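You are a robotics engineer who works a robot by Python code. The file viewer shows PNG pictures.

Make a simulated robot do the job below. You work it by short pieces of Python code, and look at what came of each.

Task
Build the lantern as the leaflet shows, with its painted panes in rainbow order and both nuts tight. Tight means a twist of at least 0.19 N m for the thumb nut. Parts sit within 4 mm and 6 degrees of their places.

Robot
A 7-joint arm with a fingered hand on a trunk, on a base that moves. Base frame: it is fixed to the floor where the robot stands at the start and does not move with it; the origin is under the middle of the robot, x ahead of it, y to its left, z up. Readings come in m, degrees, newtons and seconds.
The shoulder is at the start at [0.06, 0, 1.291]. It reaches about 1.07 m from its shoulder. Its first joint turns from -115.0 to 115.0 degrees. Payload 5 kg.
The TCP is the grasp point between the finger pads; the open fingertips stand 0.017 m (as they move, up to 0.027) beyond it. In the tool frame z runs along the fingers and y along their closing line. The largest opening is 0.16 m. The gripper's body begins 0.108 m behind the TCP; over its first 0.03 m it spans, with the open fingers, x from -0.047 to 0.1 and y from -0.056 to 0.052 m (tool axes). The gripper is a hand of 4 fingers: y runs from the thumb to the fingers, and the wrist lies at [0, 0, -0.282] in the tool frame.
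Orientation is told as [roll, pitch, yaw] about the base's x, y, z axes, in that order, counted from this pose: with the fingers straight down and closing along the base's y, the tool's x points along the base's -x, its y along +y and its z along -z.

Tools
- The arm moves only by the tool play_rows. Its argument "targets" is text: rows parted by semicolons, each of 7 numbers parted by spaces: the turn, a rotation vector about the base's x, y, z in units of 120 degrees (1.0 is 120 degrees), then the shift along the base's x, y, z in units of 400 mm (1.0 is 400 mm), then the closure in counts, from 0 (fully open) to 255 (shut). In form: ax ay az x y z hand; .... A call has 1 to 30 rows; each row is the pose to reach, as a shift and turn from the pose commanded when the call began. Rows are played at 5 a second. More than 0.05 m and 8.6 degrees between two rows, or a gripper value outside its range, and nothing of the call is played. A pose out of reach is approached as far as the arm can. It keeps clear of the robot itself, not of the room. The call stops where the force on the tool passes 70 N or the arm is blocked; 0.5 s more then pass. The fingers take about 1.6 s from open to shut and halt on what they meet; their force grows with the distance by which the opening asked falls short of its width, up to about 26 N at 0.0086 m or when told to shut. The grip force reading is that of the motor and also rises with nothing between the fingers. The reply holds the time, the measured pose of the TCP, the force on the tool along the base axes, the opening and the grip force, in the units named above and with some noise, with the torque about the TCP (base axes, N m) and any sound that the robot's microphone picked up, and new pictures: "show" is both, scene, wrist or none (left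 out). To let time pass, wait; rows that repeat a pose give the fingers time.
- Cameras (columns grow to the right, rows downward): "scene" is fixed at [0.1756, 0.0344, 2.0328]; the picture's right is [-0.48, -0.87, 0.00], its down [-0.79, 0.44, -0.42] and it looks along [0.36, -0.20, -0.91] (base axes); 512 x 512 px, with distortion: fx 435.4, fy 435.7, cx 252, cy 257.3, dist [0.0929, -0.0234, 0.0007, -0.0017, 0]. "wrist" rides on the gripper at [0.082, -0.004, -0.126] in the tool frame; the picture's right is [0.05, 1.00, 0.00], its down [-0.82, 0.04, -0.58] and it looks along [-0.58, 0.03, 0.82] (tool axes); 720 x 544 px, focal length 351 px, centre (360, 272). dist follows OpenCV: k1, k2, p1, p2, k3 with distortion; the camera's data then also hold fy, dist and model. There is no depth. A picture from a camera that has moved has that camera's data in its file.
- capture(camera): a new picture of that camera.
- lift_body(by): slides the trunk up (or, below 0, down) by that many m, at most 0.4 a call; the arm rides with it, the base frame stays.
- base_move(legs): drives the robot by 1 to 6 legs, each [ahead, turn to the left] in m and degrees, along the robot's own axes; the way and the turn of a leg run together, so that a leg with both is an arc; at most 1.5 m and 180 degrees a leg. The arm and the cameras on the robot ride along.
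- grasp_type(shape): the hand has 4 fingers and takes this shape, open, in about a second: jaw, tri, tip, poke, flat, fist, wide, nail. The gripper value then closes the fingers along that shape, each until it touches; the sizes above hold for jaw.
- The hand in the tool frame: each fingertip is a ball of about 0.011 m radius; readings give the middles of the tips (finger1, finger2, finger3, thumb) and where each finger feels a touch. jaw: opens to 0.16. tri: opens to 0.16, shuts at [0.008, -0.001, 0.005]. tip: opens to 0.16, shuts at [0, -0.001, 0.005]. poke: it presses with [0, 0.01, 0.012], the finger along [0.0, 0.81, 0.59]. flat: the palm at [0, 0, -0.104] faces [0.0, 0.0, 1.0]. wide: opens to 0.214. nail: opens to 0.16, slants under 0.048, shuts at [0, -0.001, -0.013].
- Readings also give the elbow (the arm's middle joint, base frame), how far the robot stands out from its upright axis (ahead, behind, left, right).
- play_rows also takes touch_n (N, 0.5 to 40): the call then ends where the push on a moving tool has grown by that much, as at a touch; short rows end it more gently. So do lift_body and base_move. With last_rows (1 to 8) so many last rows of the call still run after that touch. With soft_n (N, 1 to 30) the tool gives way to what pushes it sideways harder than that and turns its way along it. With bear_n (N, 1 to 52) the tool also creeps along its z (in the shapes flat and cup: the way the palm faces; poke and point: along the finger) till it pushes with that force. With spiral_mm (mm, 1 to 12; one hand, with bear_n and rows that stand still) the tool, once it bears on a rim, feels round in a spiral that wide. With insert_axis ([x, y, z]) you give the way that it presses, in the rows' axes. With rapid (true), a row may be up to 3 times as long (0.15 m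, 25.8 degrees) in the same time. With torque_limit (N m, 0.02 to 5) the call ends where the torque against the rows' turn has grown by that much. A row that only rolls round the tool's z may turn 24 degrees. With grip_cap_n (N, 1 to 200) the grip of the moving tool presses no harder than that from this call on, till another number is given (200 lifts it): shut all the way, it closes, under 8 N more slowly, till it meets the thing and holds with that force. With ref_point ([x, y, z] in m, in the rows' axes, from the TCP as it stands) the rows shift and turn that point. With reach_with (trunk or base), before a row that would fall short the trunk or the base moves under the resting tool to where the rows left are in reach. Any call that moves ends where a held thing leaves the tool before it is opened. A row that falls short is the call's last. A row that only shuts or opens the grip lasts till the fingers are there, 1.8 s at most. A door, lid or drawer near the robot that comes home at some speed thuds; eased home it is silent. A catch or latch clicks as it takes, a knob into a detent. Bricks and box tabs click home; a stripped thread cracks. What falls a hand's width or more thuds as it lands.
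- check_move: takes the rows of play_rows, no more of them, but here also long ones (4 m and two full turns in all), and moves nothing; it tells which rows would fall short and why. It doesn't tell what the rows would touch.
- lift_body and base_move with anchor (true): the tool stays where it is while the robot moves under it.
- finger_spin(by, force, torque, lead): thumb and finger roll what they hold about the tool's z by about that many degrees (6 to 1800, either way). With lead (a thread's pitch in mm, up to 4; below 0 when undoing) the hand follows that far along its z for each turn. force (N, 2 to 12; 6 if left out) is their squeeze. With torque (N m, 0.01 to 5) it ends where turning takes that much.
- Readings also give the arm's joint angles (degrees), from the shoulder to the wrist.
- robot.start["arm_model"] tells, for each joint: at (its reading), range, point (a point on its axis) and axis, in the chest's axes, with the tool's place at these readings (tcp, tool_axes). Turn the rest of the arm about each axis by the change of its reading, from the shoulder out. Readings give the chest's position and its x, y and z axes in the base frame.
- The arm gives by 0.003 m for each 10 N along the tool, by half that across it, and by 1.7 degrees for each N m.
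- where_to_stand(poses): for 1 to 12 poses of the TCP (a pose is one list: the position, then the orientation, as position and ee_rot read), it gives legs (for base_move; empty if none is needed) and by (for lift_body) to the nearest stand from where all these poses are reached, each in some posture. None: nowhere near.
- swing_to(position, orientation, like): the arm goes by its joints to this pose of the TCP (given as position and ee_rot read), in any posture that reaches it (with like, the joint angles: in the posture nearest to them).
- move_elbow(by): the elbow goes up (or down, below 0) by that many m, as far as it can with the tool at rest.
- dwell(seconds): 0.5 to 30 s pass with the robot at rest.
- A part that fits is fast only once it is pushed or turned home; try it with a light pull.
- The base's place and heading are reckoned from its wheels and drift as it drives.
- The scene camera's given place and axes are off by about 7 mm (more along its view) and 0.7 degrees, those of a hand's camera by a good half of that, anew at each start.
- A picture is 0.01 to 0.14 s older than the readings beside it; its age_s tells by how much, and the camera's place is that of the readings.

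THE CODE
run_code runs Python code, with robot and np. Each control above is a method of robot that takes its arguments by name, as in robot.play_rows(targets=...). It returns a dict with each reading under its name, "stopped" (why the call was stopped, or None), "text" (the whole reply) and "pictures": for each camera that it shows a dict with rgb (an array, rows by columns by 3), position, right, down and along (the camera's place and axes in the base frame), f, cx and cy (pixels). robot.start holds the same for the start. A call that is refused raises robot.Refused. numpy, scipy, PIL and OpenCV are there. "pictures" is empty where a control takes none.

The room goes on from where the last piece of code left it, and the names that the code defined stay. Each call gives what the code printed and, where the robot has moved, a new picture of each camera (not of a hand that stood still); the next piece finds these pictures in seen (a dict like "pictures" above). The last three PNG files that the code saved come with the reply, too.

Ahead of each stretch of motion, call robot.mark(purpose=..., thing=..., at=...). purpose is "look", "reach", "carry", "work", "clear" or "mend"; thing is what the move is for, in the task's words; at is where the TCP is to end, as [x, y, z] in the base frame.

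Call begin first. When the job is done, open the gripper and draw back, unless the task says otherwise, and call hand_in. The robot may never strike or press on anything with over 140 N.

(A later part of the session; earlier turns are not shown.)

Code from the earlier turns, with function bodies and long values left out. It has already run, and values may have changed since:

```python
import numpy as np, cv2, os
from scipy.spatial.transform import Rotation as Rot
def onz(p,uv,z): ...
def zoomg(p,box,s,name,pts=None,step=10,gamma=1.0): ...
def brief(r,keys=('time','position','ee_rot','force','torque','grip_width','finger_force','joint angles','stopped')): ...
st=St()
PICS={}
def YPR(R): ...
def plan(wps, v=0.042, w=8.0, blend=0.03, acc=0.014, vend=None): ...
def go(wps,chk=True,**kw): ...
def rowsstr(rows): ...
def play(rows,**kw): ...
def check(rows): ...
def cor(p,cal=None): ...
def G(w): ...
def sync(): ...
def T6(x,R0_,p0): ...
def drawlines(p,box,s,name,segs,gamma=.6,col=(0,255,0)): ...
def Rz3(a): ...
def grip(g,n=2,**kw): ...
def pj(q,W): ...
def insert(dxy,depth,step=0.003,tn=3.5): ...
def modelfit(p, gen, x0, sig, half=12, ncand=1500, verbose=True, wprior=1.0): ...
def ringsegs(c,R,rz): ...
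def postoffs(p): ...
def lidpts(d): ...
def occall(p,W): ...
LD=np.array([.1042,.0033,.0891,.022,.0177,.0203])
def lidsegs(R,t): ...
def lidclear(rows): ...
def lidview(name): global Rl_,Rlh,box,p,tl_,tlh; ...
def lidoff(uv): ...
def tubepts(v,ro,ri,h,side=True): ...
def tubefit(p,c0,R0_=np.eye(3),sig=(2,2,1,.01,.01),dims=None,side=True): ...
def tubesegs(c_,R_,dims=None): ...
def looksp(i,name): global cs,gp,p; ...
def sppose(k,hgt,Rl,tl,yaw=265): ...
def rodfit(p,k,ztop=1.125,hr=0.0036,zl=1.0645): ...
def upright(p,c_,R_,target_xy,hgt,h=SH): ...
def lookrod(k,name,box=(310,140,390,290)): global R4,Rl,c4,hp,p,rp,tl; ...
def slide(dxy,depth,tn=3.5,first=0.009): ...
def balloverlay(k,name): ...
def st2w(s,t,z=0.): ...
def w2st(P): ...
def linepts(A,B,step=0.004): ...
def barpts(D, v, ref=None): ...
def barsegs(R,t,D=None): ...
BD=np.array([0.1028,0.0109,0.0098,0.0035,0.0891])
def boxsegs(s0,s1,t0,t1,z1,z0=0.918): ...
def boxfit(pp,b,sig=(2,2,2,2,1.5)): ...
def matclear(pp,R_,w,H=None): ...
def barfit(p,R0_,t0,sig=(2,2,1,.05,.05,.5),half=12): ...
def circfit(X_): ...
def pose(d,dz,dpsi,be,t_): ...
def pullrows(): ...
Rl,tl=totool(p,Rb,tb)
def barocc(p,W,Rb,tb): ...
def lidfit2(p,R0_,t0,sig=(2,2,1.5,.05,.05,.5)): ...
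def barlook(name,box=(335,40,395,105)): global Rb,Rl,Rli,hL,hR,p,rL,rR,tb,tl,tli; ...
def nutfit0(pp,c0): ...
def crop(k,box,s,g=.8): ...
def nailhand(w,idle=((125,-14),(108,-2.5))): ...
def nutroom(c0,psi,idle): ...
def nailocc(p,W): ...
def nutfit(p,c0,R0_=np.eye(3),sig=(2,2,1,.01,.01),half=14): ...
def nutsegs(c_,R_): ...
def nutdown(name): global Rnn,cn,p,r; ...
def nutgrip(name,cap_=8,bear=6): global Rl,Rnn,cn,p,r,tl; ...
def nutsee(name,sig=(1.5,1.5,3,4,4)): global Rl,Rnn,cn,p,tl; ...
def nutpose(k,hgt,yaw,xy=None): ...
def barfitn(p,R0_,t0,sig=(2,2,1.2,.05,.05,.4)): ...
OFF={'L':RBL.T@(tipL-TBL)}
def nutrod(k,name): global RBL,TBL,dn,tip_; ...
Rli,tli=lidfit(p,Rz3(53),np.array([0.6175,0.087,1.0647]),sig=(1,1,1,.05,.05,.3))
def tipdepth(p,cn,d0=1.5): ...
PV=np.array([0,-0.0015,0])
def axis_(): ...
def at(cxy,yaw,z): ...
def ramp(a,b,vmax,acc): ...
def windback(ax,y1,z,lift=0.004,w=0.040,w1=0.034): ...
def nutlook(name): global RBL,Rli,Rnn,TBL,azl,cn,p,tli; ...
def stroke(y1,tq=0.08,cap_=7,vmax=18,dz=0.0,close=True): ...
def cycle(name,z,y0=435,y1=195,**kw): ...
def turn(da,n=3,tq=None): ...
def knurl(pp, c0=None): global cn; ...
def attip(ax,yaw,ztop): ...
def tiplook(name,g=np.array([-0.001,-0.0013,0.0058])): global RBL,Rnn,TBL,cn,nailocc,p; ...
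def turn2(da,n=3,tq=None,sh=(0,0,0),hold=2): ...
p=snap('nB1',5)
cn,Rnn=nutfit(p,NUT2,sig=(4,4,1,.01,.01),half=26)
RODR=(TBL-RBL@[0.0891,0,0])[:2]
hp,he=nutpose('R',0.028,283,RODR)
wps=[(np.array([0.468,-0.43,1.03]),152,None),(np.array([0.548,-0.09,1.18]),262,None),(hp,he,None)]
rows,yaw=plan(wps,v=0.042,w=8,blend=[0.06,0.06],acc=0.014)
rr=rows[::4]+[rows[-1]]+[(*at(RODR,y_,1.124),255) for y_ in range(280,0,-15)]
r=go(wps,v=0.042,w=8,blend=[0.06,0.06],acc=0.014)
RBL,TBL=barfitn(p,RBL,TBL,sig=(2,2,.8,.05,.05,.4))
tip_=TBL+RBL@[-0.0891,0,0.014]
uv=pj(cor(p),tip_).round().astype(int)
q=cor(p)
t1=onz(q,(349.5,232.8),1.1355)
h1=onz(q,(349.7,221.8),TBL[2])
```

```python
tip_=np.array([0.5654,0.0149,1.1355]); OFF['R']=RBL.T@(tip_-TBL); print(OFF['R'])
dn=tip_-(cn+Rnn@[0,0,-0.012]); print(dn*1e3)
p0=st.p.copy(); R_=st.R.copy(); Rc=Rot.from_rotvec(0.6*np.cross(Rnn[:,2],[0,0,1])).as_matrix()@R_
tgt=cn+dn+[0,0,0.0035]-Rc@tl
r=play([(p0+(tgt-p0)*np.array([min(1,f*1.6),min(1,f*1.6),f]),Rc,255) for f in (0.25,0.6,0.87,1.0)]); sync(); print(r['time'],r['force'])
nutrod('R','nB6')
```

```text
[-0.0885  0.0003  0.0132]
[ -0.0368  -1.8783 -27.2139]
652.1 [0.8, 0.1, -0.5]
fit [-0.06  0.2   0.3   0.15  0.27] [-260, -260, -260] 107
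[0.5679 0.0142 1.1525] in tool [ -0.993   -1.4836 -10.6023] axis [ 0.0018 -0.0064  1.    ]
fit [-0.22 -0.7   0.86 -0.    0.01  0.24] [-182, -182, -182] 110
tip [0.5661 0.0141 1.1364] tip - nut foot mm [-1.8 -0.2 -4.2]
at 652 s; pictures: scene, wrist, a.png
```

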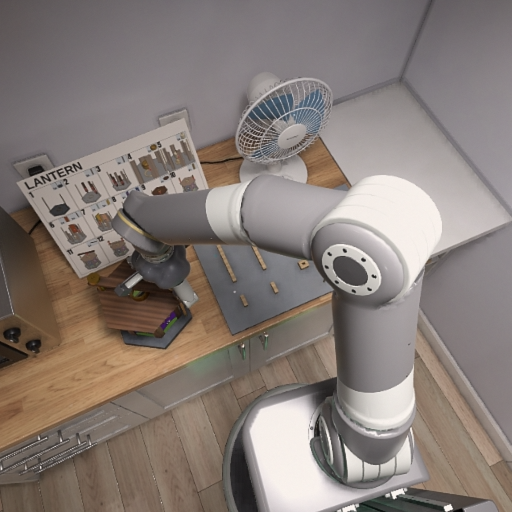

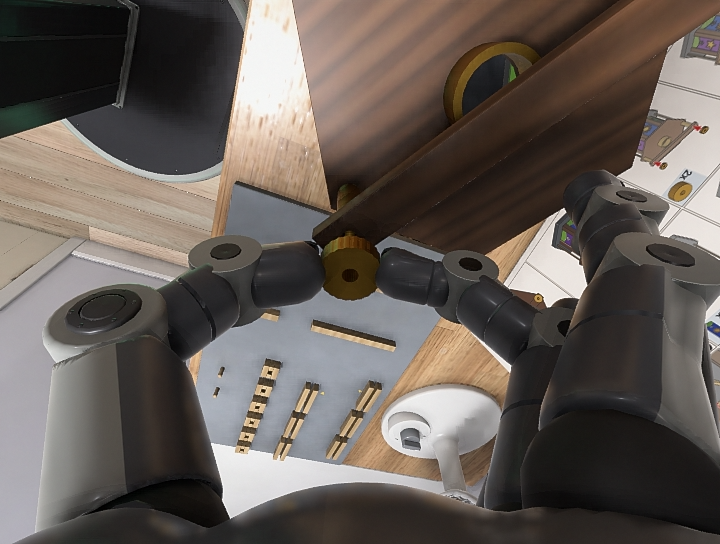

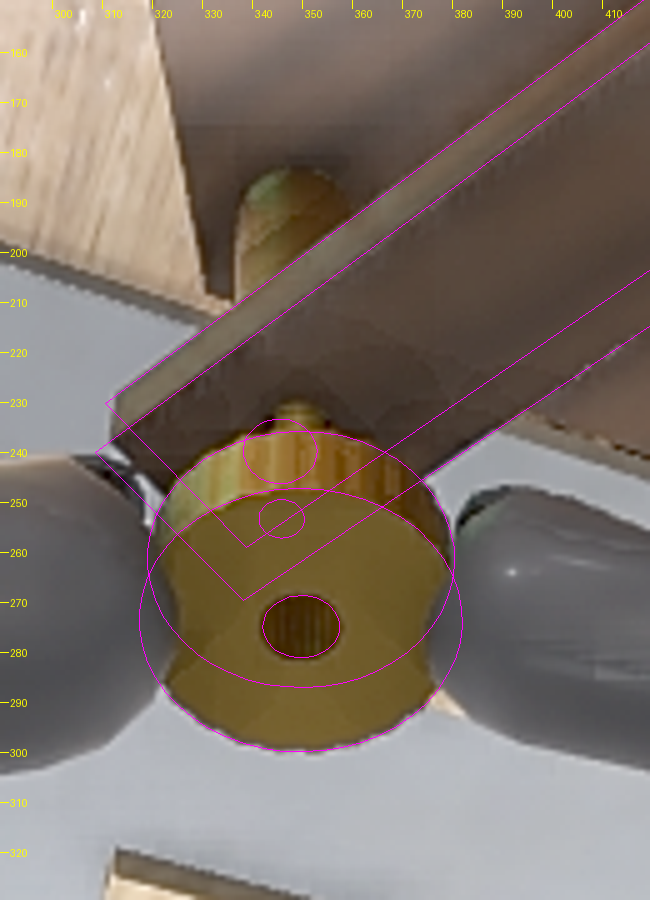

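```python
zoomg(p,(305,215,375,265),14,'b.png',gamma=.6,step=5)
q=cor(p)
for z in (1.1215,1.1223,1.1232):
    # hole near edge
    e=onz(q,(348.9,229.3),z); d=q['position']-e; d[2]=0; d/=np.linalg.norm(d); print(z,e-d*0.0035)
print(cn+Rnn@[0,0,-0.012])
```

```text
1.1215 [0.5672 0.015  1.1215]
1.1223 [0.5671 0.0154 1.1223]
1.1232 [0.567  0.0159 1.1232]
[0.5679 0.0143 1.1405]
at 652 s; pictures: b.png
```

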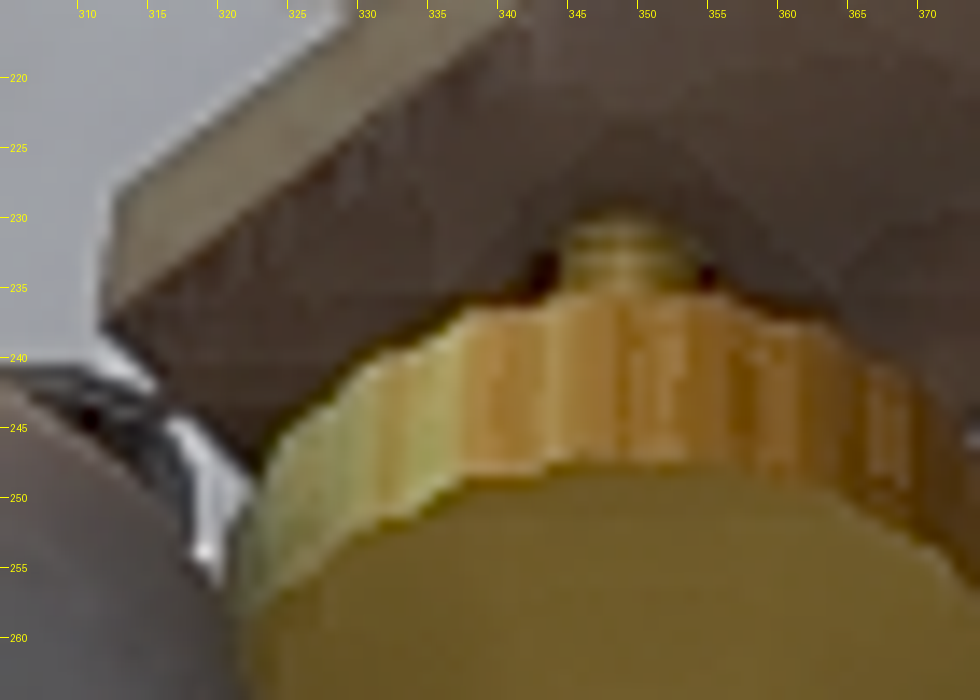

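```python
TBL=TBL+RBL@[0.0018,0,0]
r=insert(np.array([-0.0008,0.0012]),0.0175,step=0.0025,tn=2.5)
nutsee('nB7',sig=(1,1,1,2,2))
uv=pj(cor(p),cn).round().astype(int); zoomg(p,(uv[0]-14,uv[1]-14,uv[0]+14,uv[1]+14),24,'b.png',gamma=.8,step=2)
```

```text
moved [ -1.4   2.2 -16.4] [0.5, -1.7, -0.4] 8.6 stopped in row 9: the force on the tool changed by as much as was asked; the commanded pose now lies on the row's line, as far along as the tool got None
fit [-0.28 -1.   -0.26 -0.32  0.26] [-203, -203, -203] 90
[0.5662 0.0155 1.1358] in tool [ -1.8997  -1.9913 -10.3573] axis [ 0.0061 -0.0014  1.    ]
at 655 s; pictures: scene, wrist, a.png, b.png
```

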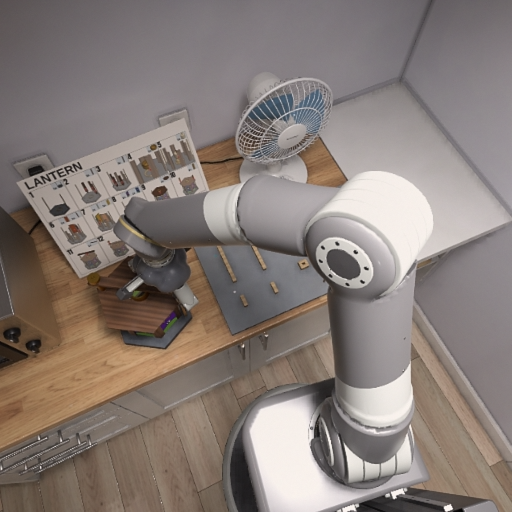

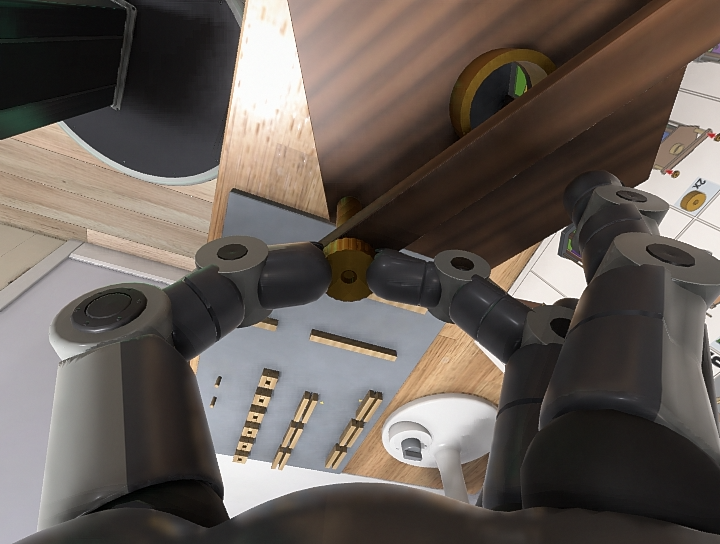

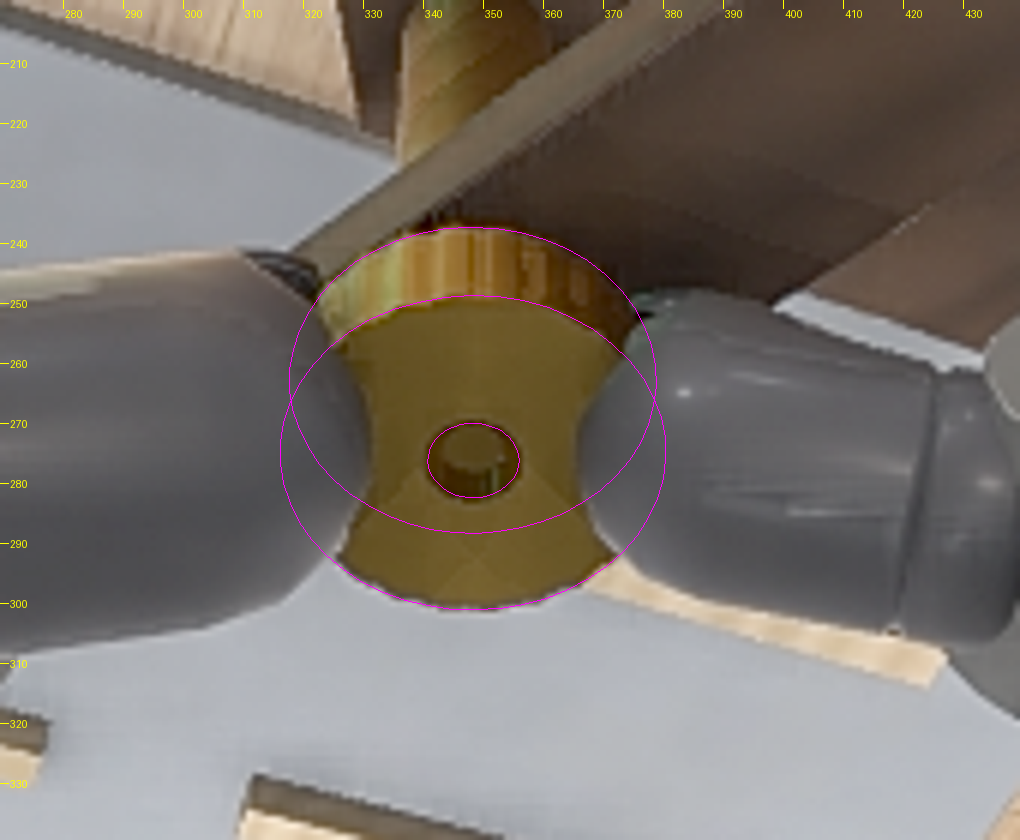

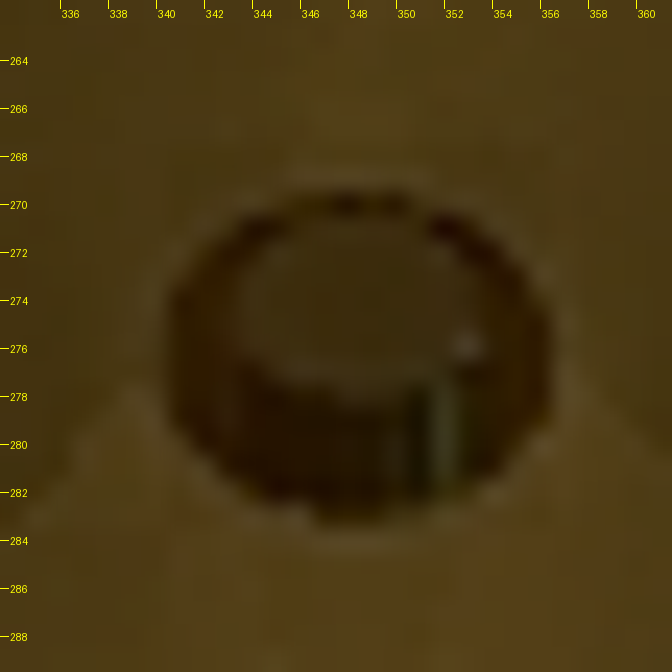

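```python
print(r['text'])
from PIL import Image
ks=[k for k in PICS if k.startswith('nA')]; print(ks)
ims=[]
for k in ['nA7','nA8','nA9','nA10','nA11','nA12']:
    if k in PICS: ims.append(np.array(Image.fromarray(np.clip(PICS[k]['rgb'],0,255).astype(np.uint8)[210:330,280:420]).resize((420,360),Image.BICUBIC)))
Image.fromarray(np.vstack([np.hstack(ims[:3]),np.hstack(ims[3:6])])).save('a.png')
```

```text
time: 654.7
position: [0.5678, 0.018, 1.1272]
ee_rot: [0.8, 0.7, -76.9]
force: [0.5, -1.7, -0.4]
torque: [0.04, -0.05, 0.01]
grip_width: 0.0142
finger_force: 8.6
shape: nail
fingertips: [[0.0296, 0.0949, 0.004], [0.0, 0.0156, -0.0126], [-0.0303, 0.1072, -0.0017], [-0.0004, -0.0205, -0.0143]]
touch: [-, [0.0002, 0.0097, -0.0128], -, [0.0, -0.0139, -0.0139]]
joint angles: [5.8, 22.2, 44.6, 117.5, -35.1, 55.1, 9.5]
elbow: [0.3029, -0.1672, 1.6444]
joints allow a turn about the tool's z of: [180.0, -200.0]
trunk travel left (down, up): [-0.904, 0.086]
robot x, y, heading: [0.074, -0.1222, -13.4]
stands out: [0.577, 0.302, 0.348, 0.345]
chest position: [0.0725, -0.1233, 1.2948]
chest axes: [[0.973, -0.2307, -0.0001], [0.2307, 0.973, -0.0001], [0.0001, 0.0001, 1.0]]
stopped in row 9: the force on the tool changed by as much as was asked; the commanded pose now lies on the row's line, as far along as the tool got
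['nA0', 'nA1', 'nA2', 'nA3', 'nA4', 'nA5', 'nA6', 'nA7', 'nA8', 'nA9', 'nA10', 'nA11', 'nA12a', 'nA12b', 'nA13a', 'nA13b', 'nA14a', 'nA14b', 'nA15a', 'nA15b', 'nA16a', 'nA16b', 'nA17a', 'nA18', 'nA19', 'nA20', 'nA21', 'nA22', 'nA23', 'nA24', 'nA25', 'nA26', 'nA27', 'nA28', 'nA29', 'nA30', 'nA31']
Traceback (most recent call last):
  File "code313", line 7, in <module>
    Image.fromarray(np.vstack([np.hstack(ims[:3]),np.hstack(ims[3:6])])).save('a.png')
                    ~~~~~~~~~^^^^^^^^^^^^^^^^^^^^^^^^^^^^^^^^^^^^^^^^^^
ValueError: all the input array dimensions except for the concatenation axis must match exactly, but along dimension 1, the array at index 0 has size 1260 and the array at index 1 has size 840
at 655 s; pictures: none, as the robot has not moved
```

```python
ims=[]
for k in ['nA5','nA6','nA7','nA8','nA9','nA10','nA11','nA12a','nA12b']:
    ims.append(np.array(Image.fromarray(np.clip(PICS[k]['rgb'],0,255).astype(np.uint8)[210:330,280:420]).resize((420,360),Image.BICUBIC))); print(k,PICS[k]['tcp'].round(4),YPR(PICS[k]['Rt']).round(1))
Image.fromarray(np.vstack([np.hstack(ims[:3]),np.hstack(ims[3:6]),np.hstack(ims[6:9])])).save('a.png')
print(PICS['nB7']['tcp'],st.p)
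```

```text
nA5 [0.6772 0.1631 1.1654] [-122.     0.2    0.9]
nA6 [0.6745 0.1636 1.1374] [-122.     0.1    1. ]
nA7 [0.6743 0.1628 1.1289] [-122.     0.3    0.9]
nA8 [0.6754 0.1626 1.1256] [-121.9    0.3    0.9]
nA9 [0.6735 0.1624 1.1245] [172.7   1.1   0.1]
nA10 [0.6718 0.1573 1.1249] [75.1 -0.3 -0.1]
nA11 [0.6732 0.1566 1.1233] [-165.5    0.1   -0.2]
nA12a [0.6721 0.1615 1.1271] [75.4 -0.2  0.3]
nA12b [0.6729 0.1556 1.1254] [-164.9   -0.1    0.2]
[0.5678 0.0179 1.1255] [0.5678 0.0179 1.1255]
at 655 s; pictures: a.png
```

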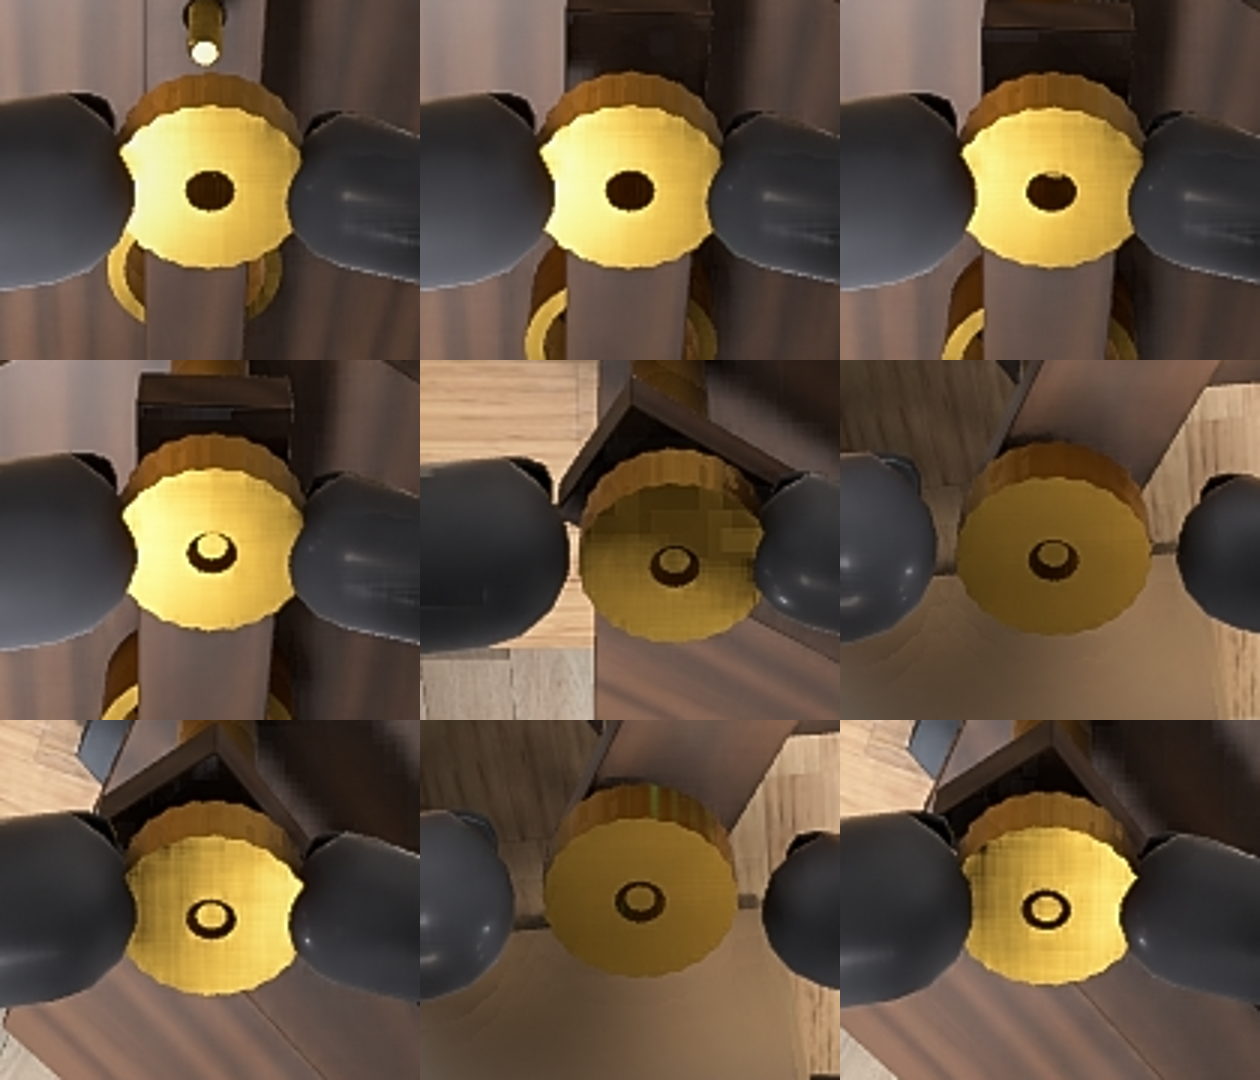

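```python
def stroke2(y1,ax,tq=0.08,vmax=18,dz=0.0,close=None,g=255,k=0.7):
    if close: r=grip(g,1,grip_cap_n=close)
    a0=st.p+st.R@PV; z=st.p[2]; R0_=st.R.copy(); y0=st.yaw; rows=[]; d=np.r_[ax[:2]-a0[:2],0]*k
    tilt=np.cross(R0_[:,2],[0,0,-1])
    for y_ in ramp(y0,y1,vmax,vmax/3):
        f=(y_-y0)/(y1-y0); h=min(1,abs(y_-y0)/40); R_=Rz3(y_-y0)@Rot.from_rotvec(tilt*h).as_matrix()@R0_
        rows.append((a0+d*h-R_@PV+[0,0,dz*f],R_,g))
    r=play(rows,rapid=vmax>8.5,torque_limit=tq); e=r['ee_rot'][2]; st.yaw=min((e+360*k for k in(-1,0,1,2) if min(y0,y1)-10<e+360*k<max(y0,y1)+10),key=lambda a_:abs(a_-y1)); sync()
    print('turned',round(y0-st.yaw,1),'t',r['time'],'F',r['force'],'T',r['torque'],r['finger_force'],r.get('touch'),r['fingertips'],r['joint angles'],r.get('sound'),r['stopped']); return r
robot.mark(purpose='work',thing='thumb nut',at=list(st.p))
ax=axis_(); print(ax, st.p+st.R@PV)
r=stroke2(112,ax,vmax=15,dz=-0.0009)
nutlook('nB8')
```

```text
[0.5659 0.0167 1.1358] [0.5664 0.0176 1.1255]
turned 171.7 t 657.9 F [3.4, -2.3, 1.0] T [0.01, 0.02, 0.07] 8.0 [None, [-0.0011, 0.0109, -0.0122], None, [0.0015, -0.0128, -0.0132]] [[0.0296, 0.0949, 0.004], [-0.0001, 0.016, -0.0129], [-0.0303, 0.1072, -0.0017], [-0.0004, -0.0205, -0.0143]] [-22.8, 17.1, 11.2, 117.5, -18.4, 53.1, 167.7] None None
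fit [0.   1.44 0.4  0.08 0.04] [-243, -243, -243] 96
nut [0.5662 0.0169 1.1362] in tool [-1.  -1.4 -9.7]
at 658 s; pictures: scene, wrist, b.png, a.png
```

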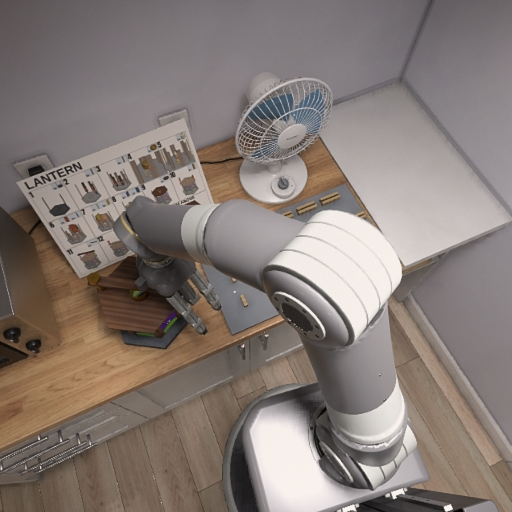

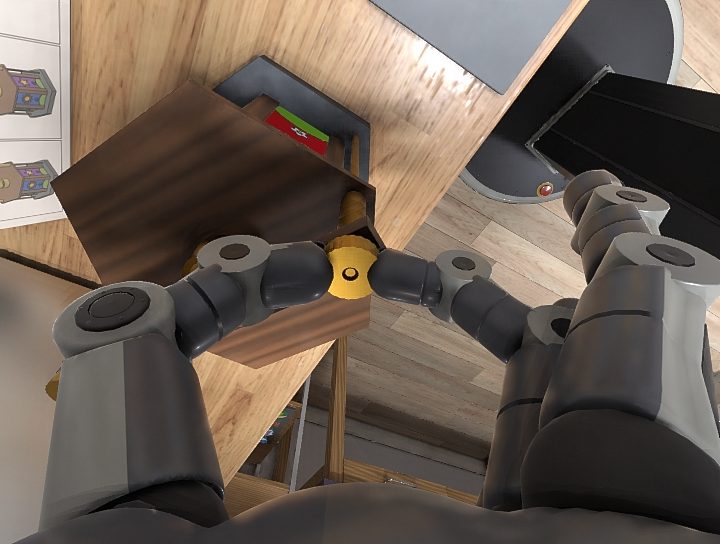

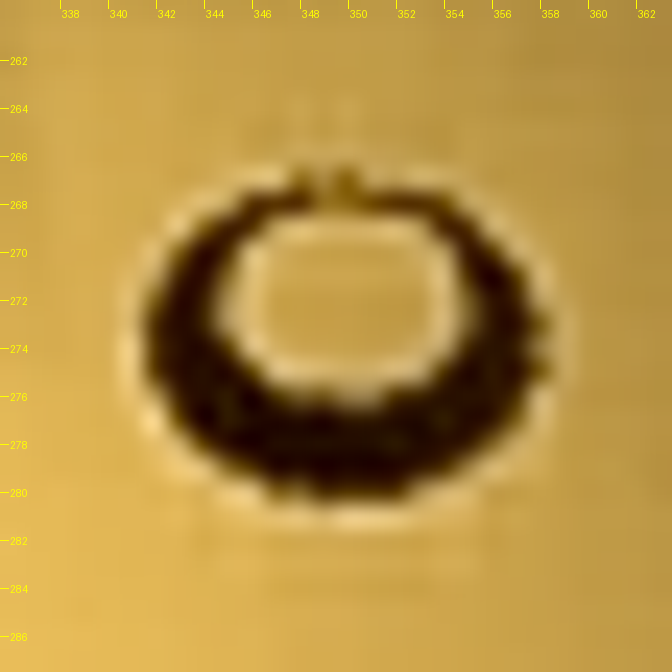

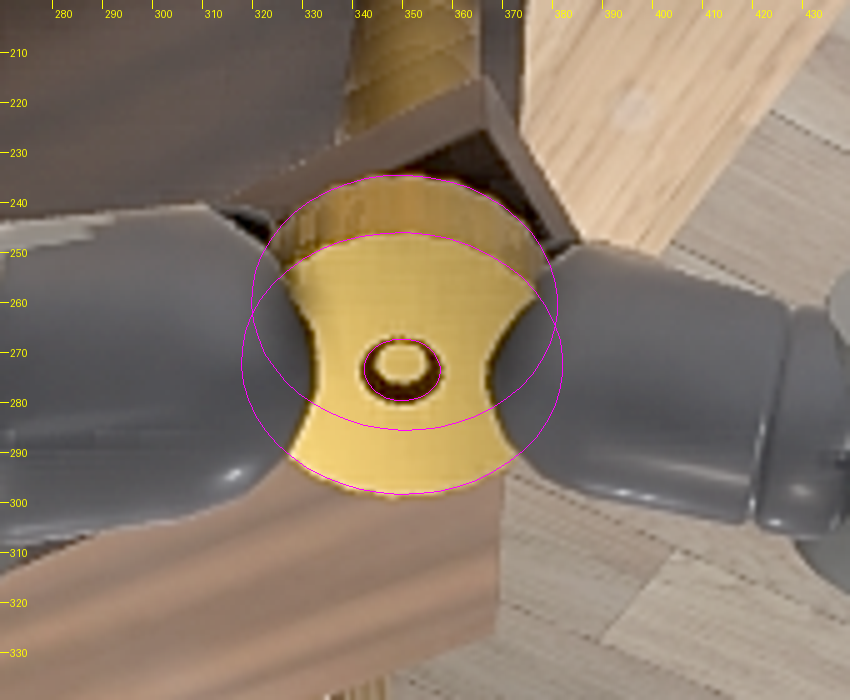

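```python
AXR=[axis_()[:2].copy(), ax[:2].copy()]; print(AXR)
def back2(name,z,y0=283,off=(0,0)):
    a=np.mean(AXR[-4:],axis=0)+np.array(off)*1e-3
    r=play([(st.p,st.R,G(0.034))]); r=windback(a,y0,z,lift=0.003,w=0.038,w1=0.033); nutlook(name); AXR.append(axis_()[:2].copy())
    t_=p['Rt'].T@(cn-p['tcp'])*1e3; print('pinch - asked',((p['tcp']+p['Rt']@PV-np.r_[a,z])*1e3).round(1),'axis',AXR[-1]); return t_
t_=back2('nB9a',1.1265)
```

```text
[array([0.5667, 0.0157]), array([0.5659, 0.0167])]
back 662.1 [0.5, -0.3, 0.8] [0.0, 0.01, 0.01] [None, [0.0035, 0.0208, -0.0013], None, None] [3.6, 22.0, 42.4, 117.3, -34.6, 55.5, 8.6] None
fit [-0.48 -2.63 -1.38  0.01  0.11] [-311, -311, -311] 133
nut [0.5657 0.0143 1.1348] in tool [ -3.5  -0.4 -10.5]
pinch - asked [-2.5  1.2 -2.2] axis [0.5654 0.0155]
at 662 s; pictures: scene, wrist, b.png, a.png
```

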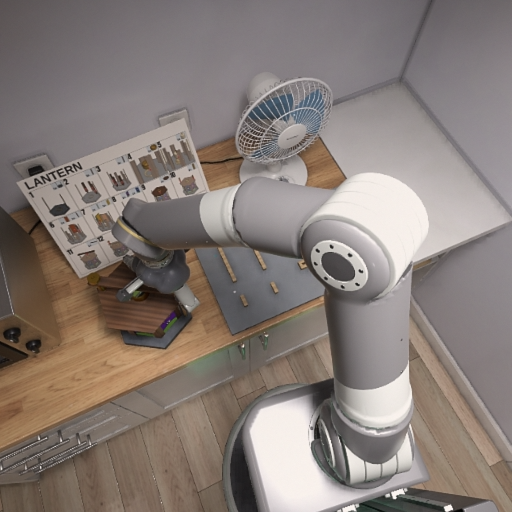

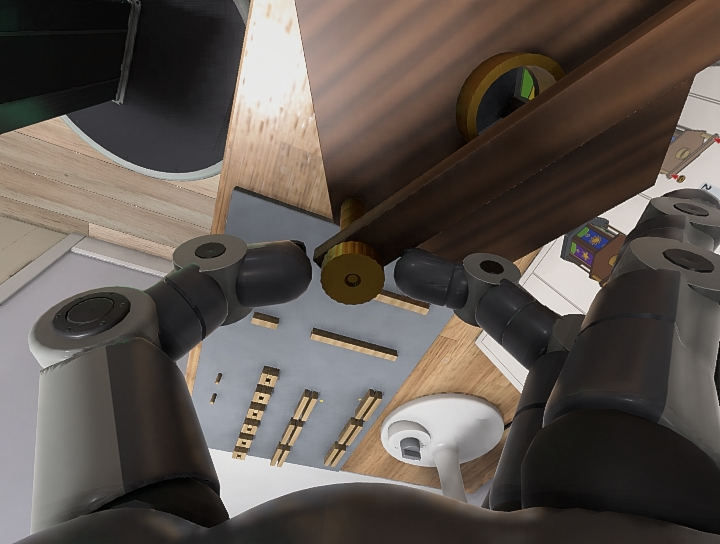

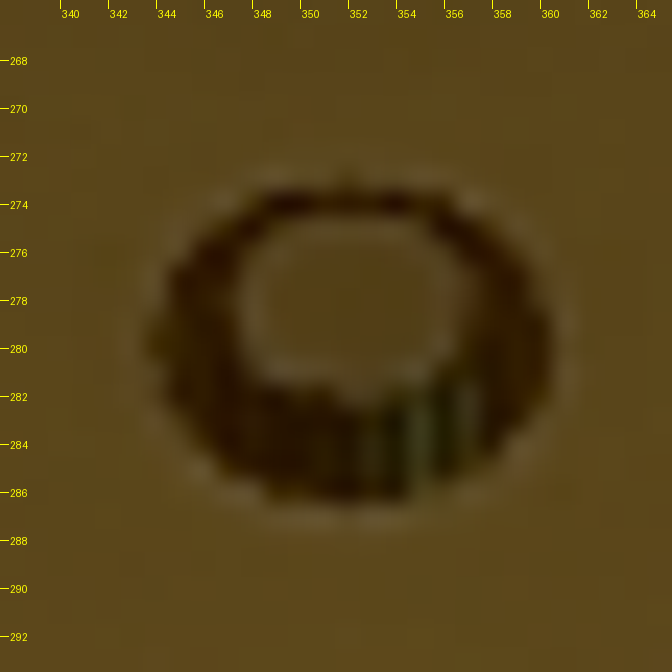

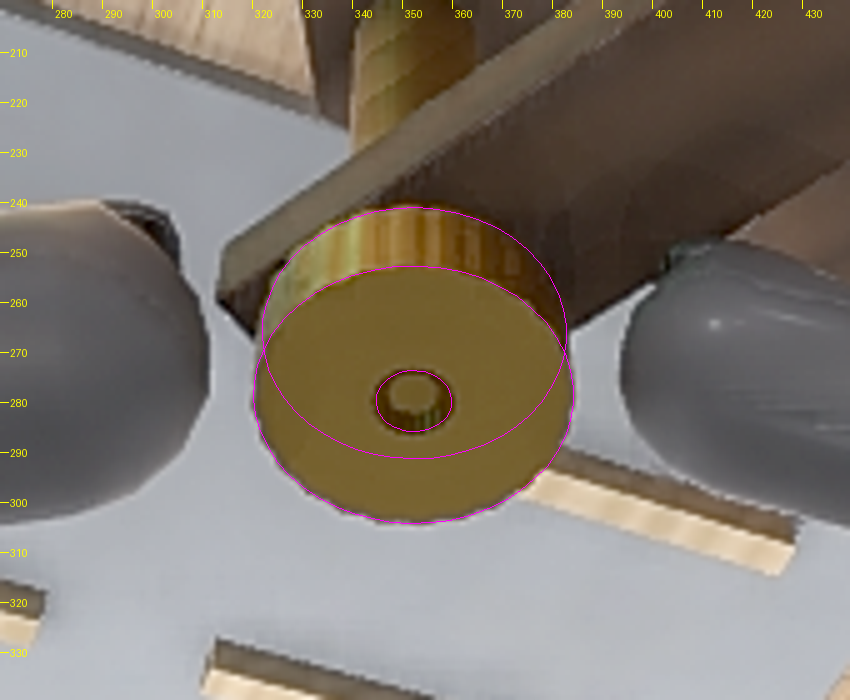

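```python
print(Rli,tli)
for k in ['nB5','nB6','nB7','nB9a']:
    pp=PICS[k]; print(k,pp['tcp'].round(4))
Image.fromarray(np.clip(PICS['nB8']['rgb'],0,255).astype(np.uint8)[40:280,200:440]).resize((960,960),Image.BICUBIC).save('a.png')
zoomg(PICS['nB9a'],(300,170,420,270),9,'b.png',gamma=.6,step=10)
```

```text
[[ 0.6018 -0.7986 -0.0001]
 [ 0.7986  0.6018  0.    ]
 [ 0.     -0.0001  1.    ]] [0.6175 0.087  1.0647]
nB5 [0.5667 0.0184 1.1644]
nB6 [0.5693 0.0157 1.142 ]
nB7 [0.5678 0.0179 1.1255]
nB9a [0.5653 0.0177 1.1243]
at 662 s; pictures: a.png, b.png
```

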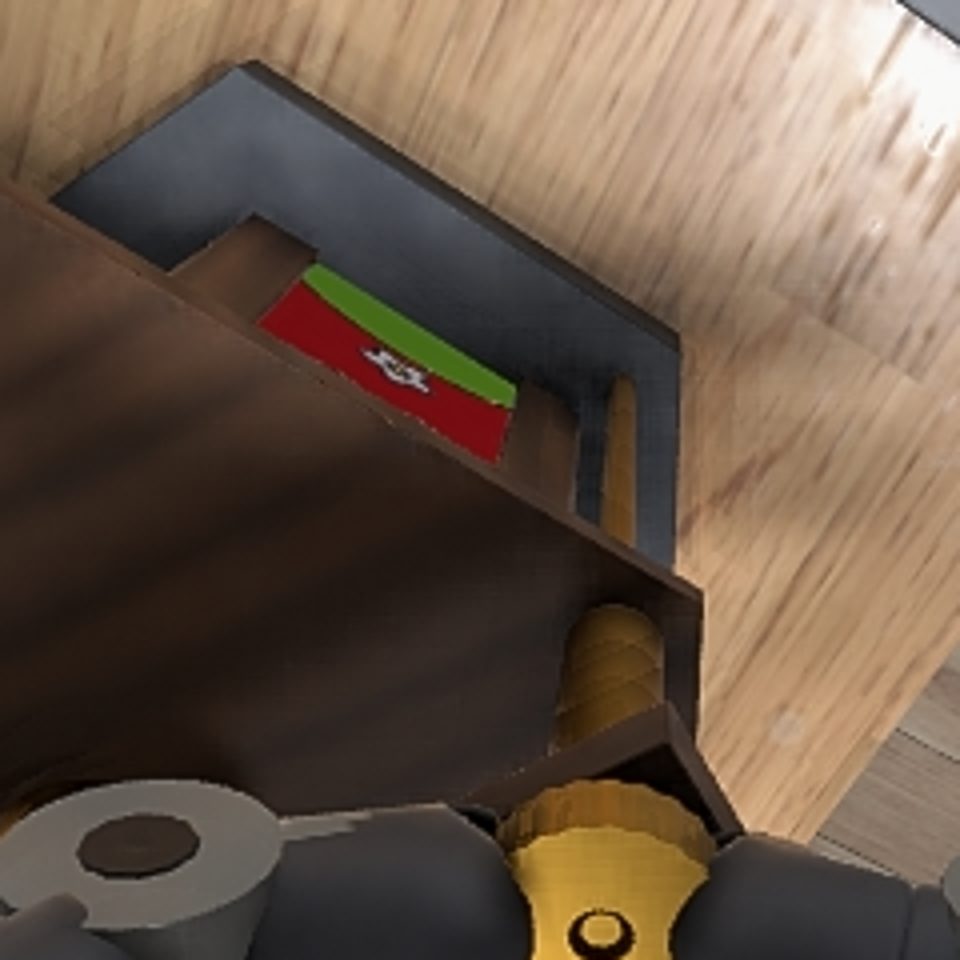

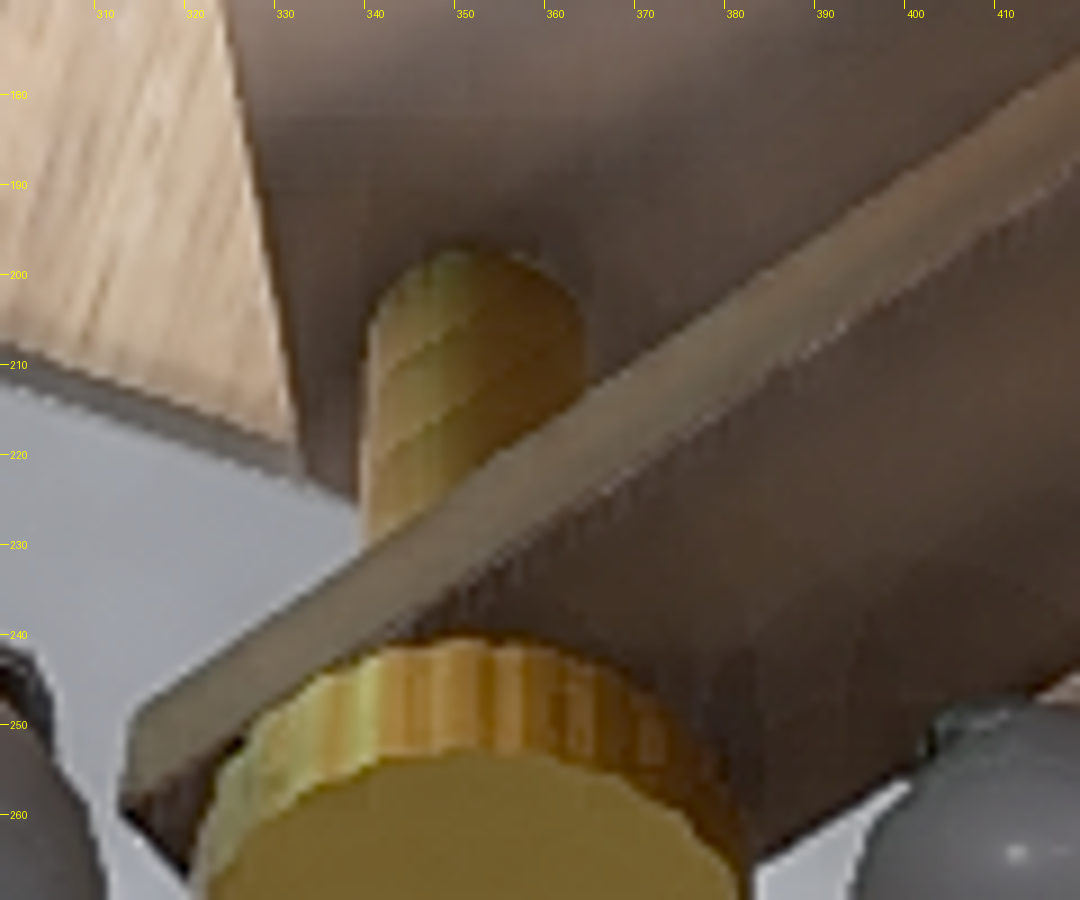

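```python
def endfit(k,c0,s,az,zg,save=None):
    pp=PICS[k]; global cn; c,_=nutfit(pp,c0,sig=(2.5,2.5,1.5,.05,.05),half=20); cn_keep=cn; cn=c
    q=cor(pp); R0_=Rz3(az); out=[]
    v=R0_.T@(q['position']-(c-R0_@[s*BD[4],0,0])); P,T=barpts(BD,v); Pl=P-[s*BD[4],0,0]; W=Pl@R0_.T+c-[0,0,zg*1e-3]; uv=pj(q,W); un=pj(q,c-[0,0,.004])
    kk=~nailocc(pp,W)&(np.hypot(*(uv-un).T)>36)&(uv[:,1]>5)&(uv[:,1]<478)&(uv[:,0]>5)&(uv[:,0]<715)&(np.hypot(np.abs(P[:,0])-BD[4],P[:,1])>0.005); Pl,T=Pl[kk],T[kk]
    def gen(x):
        R=Rz3(az+x[3])@Rot.from_euler('y',x[4],degrees=True).as_matrix(); return Pl@R.T+c+R@np.r_[x[:2]*1e-3,0]-[0,0,(zg+x[2])*1e-3],T@R.T
    x=modelfit(pp,gen,np.zeros(5),(.4,.4,2,1,1),half=10,ncand=2000); print(k,'nut top',c.round(4),'over bar',round(zg+x[2],1),'tilt (+ = R end up)',round(x[4],2))
    if save:
        R=Rz3(az+x[3])@Rot.from_euler('y',x[4],degrees=True).as_matrix(); t=c+R@np.r_[x[:2]*1e-3,0]-[0,0,(zg+x[2])*1e-3]-R@[s*BD[4],0,0]
        drawlines(pp,(280,130,480,320),5,save,nutsegs(c,np.eye(3))+barsegs(R,t),col=(255,0,255))
    cn=cn_keep
endfit('nB9a',cn,-1,53.5,13,'a.png'); endfit('nB7',np.array([0.5662,0.0155,1.1358]),-1,53.5,13); endfit('nB8',np.array([0.5662,0.0169,1.1362]),-1,53.5,13,'b.png')
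for k in ('nA8','nA11','nA12a'):
    pp=PICS[k]; endfit(k,pp['tcp']+pp['Rt']@[-.0012,-.0014,-.0103],1,58 if k=='nA8' else 53,15)
pp=PICS['nA31']; endfit('nA31',pp['tcp']+pp['Rt']@[-.0009,-.0014,.0062],1,53,12.5)
```

```text
fit [-0.11  0.36  0.43 -0.    0.  ] [-314, -314, -314] 133
fit [ 0.02  0.14  1.07  0.35 -0.1 ] [-173, -173, -173] 100
nB9a nut top [0.5656 0.0146 1.1353] over bar 14.1 tilt (+ = R end up) -0.1
fit [ 0.02 -0.13 -0.15 -0.   -0.  ] [-201, -201, -201] 89
fit [0.01 0.17 1.05 0.38 0.12] [-164, -164, -164] 97
nB7 nut top [0.5662 0.0154 1.1356] over bar 14.1 tilt (+ = R end up) 0.12
fit [ 0.19 -0.36  0.57  0.    0.  ] [-239, -239, -239] 93
fit [ 0.04  0.03 -1.13 -0.96  0.39] [-153, -153, -153] 146
nB8 nut top [0.5664 0.0165 1.1368] over bar 11.9 tilt (+ = R end up) 0.39
fit [ 0.87  1.32  1.61 -0.   -0.  ] [-310, -310, -310] 108
fit [-0.1   0.08  1.56  0.2   0.02] [-291, -291, -291] 128
nA8 nut top [0.6743 0.1637 1.1375] over bar 16.6 tilt (+ = R end up) 0.02
fit [ 0.16  0.04  0.91 -0.    0.  ] [-287, -287, -287] 107
fit [ 0.16  0.49  0.21 -0.01 -0.17] [-255, -255, -255] 160
nA11 nut top [0.6718 0.1577 1.1345] over bar 15.2 tilt (+ = R end up) -0.17
fit [-1.49 -0.94 -1.62 -0.   -0.  ] [-237, -237, -237] 132
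fit [ 0.    0.13 -0.46 -0.22  0.22] [-132, -132, -132] 68
nA12a nut top [0.6723 0.1613 1.1358] over bar 14.5 tilt (+ = R end up) 0.22
fit [-0.    0.09 -0.07 -0.    0.  ] [-376, -376, -376] 133
fit [0.29 0.01 0.79 0.03 1.82] [-261, -261, -261] 125
nA31 nut top [0.6713 0.1587 1.1326] over bar 13.3 tilt (+ = R end up) 1.82
at 662 s; pictures: a.png, b.png
```

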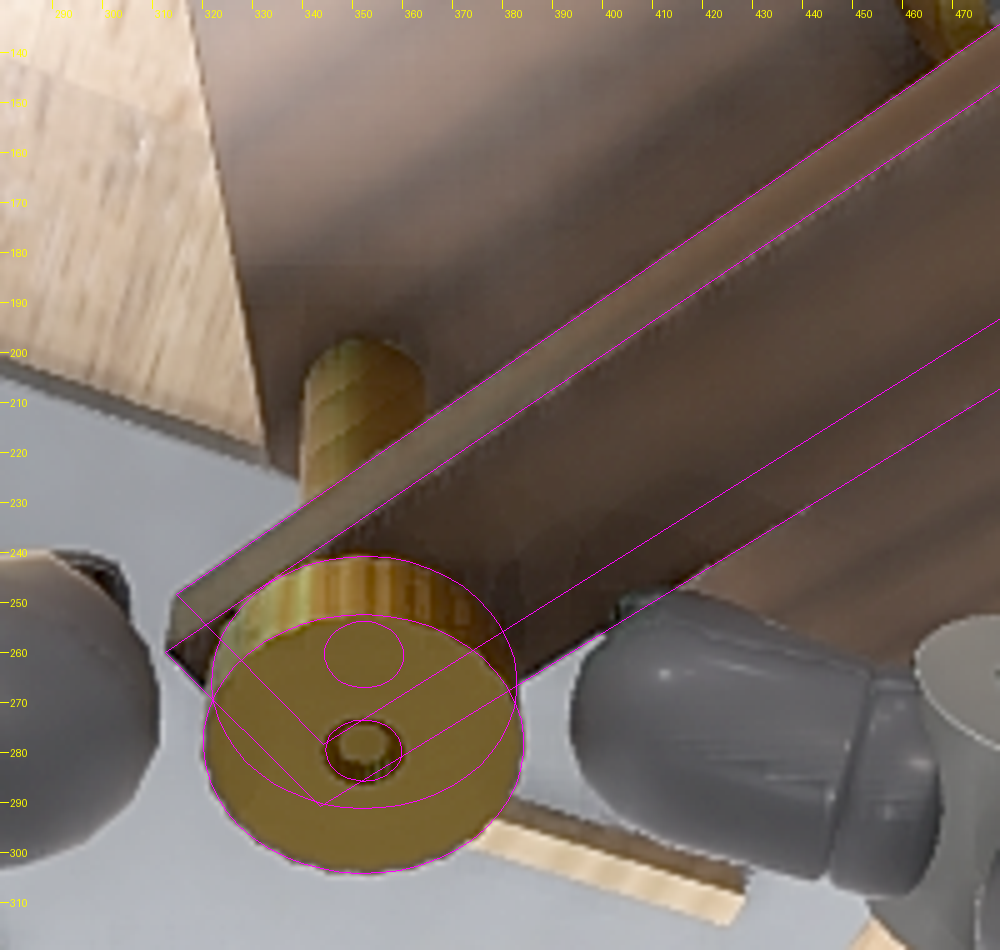

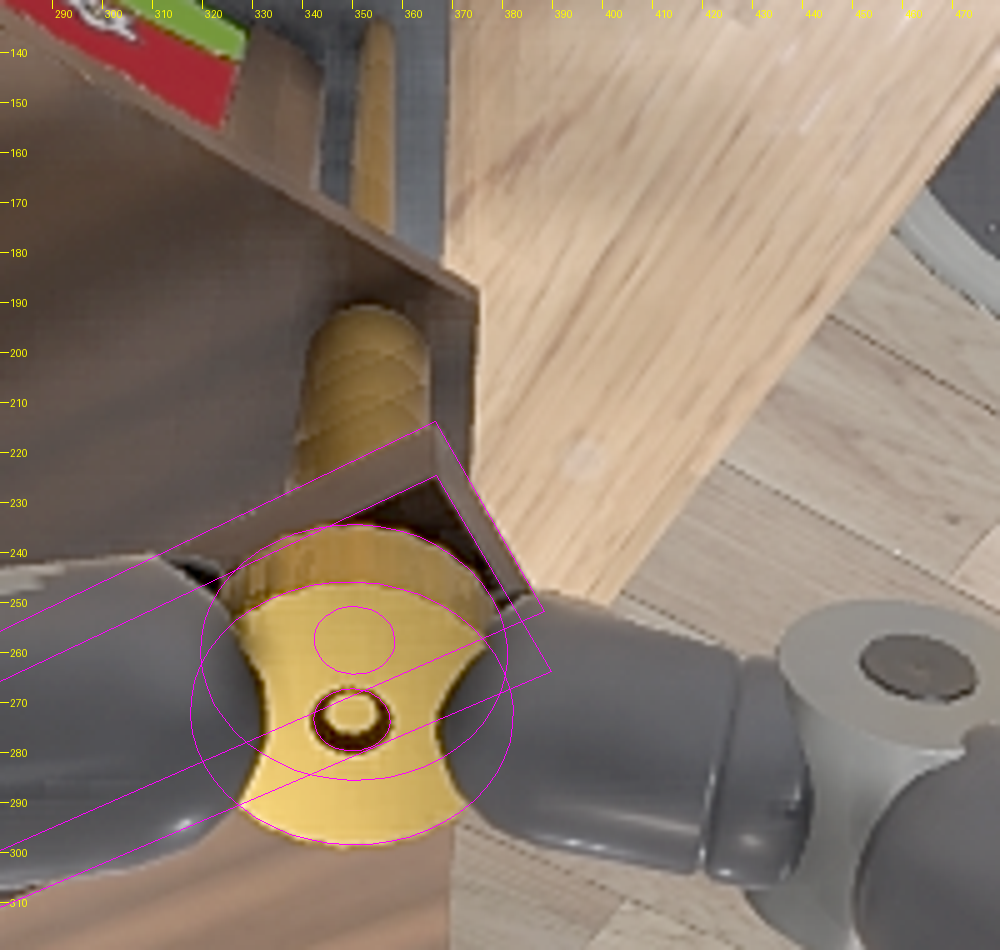

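```python
print(LD)
def lidfit2(p,R0_,t0,sig=(2,2,1.5,1,1,.7)):
    P,T=lidpts(LD); W=P@R0_.T+t0; q=cor(p); uv=pj(q,W); k=~occall(p,W)&(uv[:,1]>5)&(uv[:,1]<478)&(uv[:,0]>5)&(uv[:,0]<715); P,T=P[k],T[k]
    def gen(x): R,t=T6(x,R0_,t0); return P@R.T+t,T@R.T
    x=modelfit(p,gen,np.zeros(6),sig,half=14,ncand=3000); return T6(x,R0_,t0)
for k in ['nA5','nA11','nA21','nA25','nA31','nB0','nB5','nB8']:
    R0_,t0=(Rli,tli) if k!='nA5' else (Rz3(58),np.array([0.6255,0.0875,1.0645]))
    R_,t_=lidfit2(PICS[k],R0_,t0); print(k,t_.round(4),'R end up deg',round(np.degrees(-R_[2,0]),2),'side',round(np.degrees(R_[2,1]),2),'az',round(np.degrees(np.arctan2(R_[1,0],R_[0,0])),1))
```

```text
[0.1042 0.0038 0.0891 0.022  0.0177 0.0203]
fit [ 1.52 -1.22  0.22  0.01 -0.33  0.54] [-354, -354, -354] 239
nA5 [0.6273 0.0881 1.0647] R end up deg -0.33 side 0.01 az 58.5
fit [ 0.   -0.95 -0.92 -0.22 -0.2  -0.01] [-216, -216, -216] 168
nA11 [0.6183 0.0864 1.0638] R end up deg -0.2 side -0.23 az 53.0
fit [-0.45 -1.23  1.38  0.12  1.37  0.22] [-299, -299, -299] 222
nA21 [0.6182 0.0859 1.0661] R end up deg 1.37 side 0.12 az 53.2
fit [-0.12 -2.43  2.58  0.04  1.64  0.42] [-319, -319, -319] 216
nA25 [0.6194 0.0854 1.0673] R end up deg 1.63 side 0.04 az 53.4
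fit [-0.28 -0.23  1.7  -0.1   1.81 -0.11] [-333, -333, -333] 231
nA31 [0.6175 0.0866 1.0664] R end up deg 1.81 side -0.11 az 52.9
fit [ 0.59 -1.66  2.52 -0.32  1.6   0.49] [-432, -432, -432] 268
nB0 [0.6192 0.0865 1.0672] R end up deg 1.6 side -0.32 az 53.5
fit [ 0.64 -1.5   2.89  0.11  1.49  0.4 ] [-300, -300, -300] 195
nB5 [0.6191 0.0866 1.0676] R end up deg 1.49 side 0.11 az 53.4
fit [ 1.71 -1.8   1.04  0.43  0.03  0.43] [-233, -233, -233] 144
nB8 [0.62   0.0873 1.0657] R end up deg 0.03 side 0.42 az 53.4
at 662 s; pictures: none, as the robot has not moved
```

```python
Rup=Rz3(53.3)@Rot.from_euler('y',1.6,degrees=True).as_matrix(); print(Rup[2,0])
for k in ['nB6','nB7','nB8','nB9a']:
  for R0_,t0 in ((Rz3(53.3),np.array([0.619,0.0865,1.0645])),(Rup,np.array([0.619,0.0865,1.0672]))):
    R_,t_=lidfit2(PICS[k],R0_,t0,sig=(1.5,1.5,1.2,.4,.7,.5)); print(k,t_.round(4),'R end up deg',round(np.degrees(-R_[2,0]),2),'side',round(np.degrees(R_[2,1]),2),'az',round(np.degrees(np.arctan2(R_[1,0],R_[0,0])),1))
```

```text
-0.02792163872356888
fit [ 1.29 -1.19  2.81  0.02  1.48  0.15] [-256, -256, -256] 180
nB6 [0.6207 0.0868 1.0673] R end up deg 1.48 side 0.02 az 53.4
fit [ 1.29 -1.05  0.39 -0.03  0.08  0.07] [-259, -259, -259] 178
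nB6 [0.6206 0.0869 1.0676] R end up deg 1.68 side -0.03 az 53.4
fit [ 1.27 -0.08  1.38  0.02  1.16  0.31] [-245, -245, -245] 176
nB7 [0.6198 0.0875 1.0659] R end up deg 1.16 side 0.03 az 53.6
fit [ 1.27 -0.05 -1.19 -0.08 -0.19  0.46] [-245, -245, -245] 176
nB7 [0.6198 0.0875 1.066 ] R end up deg 1.41 side -0.06 az 53.8
fit [ 1.17 -0.25  1.16  0.38  0.    0.09] [-241, -241, -241] 150
nB8 [0.6199 0.0873 1.0657] R end up deg 0.0 side 0.38 az 53.4
fit [ 1.15 -0.3  -1.26  0.38 -1.34  0.08] [-232, -232, -232] 148
nB8 [0.6199 0.0872 1.0659] R end up deg 0.26 side 0.38 az 53.4
fit [0.27 0.01 1.29 0.06 1.04 0.03] [-254, -254, -254] 180
nB9a [0.6192 0.0867 1.0658] R end up deg 1.04 side 0.06 az 53.3
fit [ 0.26  0.04 -1.2   0.06 -0.36  0.02] [-255, -255, -255] 180
nB9a [0.6191 0.0867 1.066 ] R end up deg 1.24 side 0.06 az 53.3
at 662 s; pictures: none, as the robot has not moved
```

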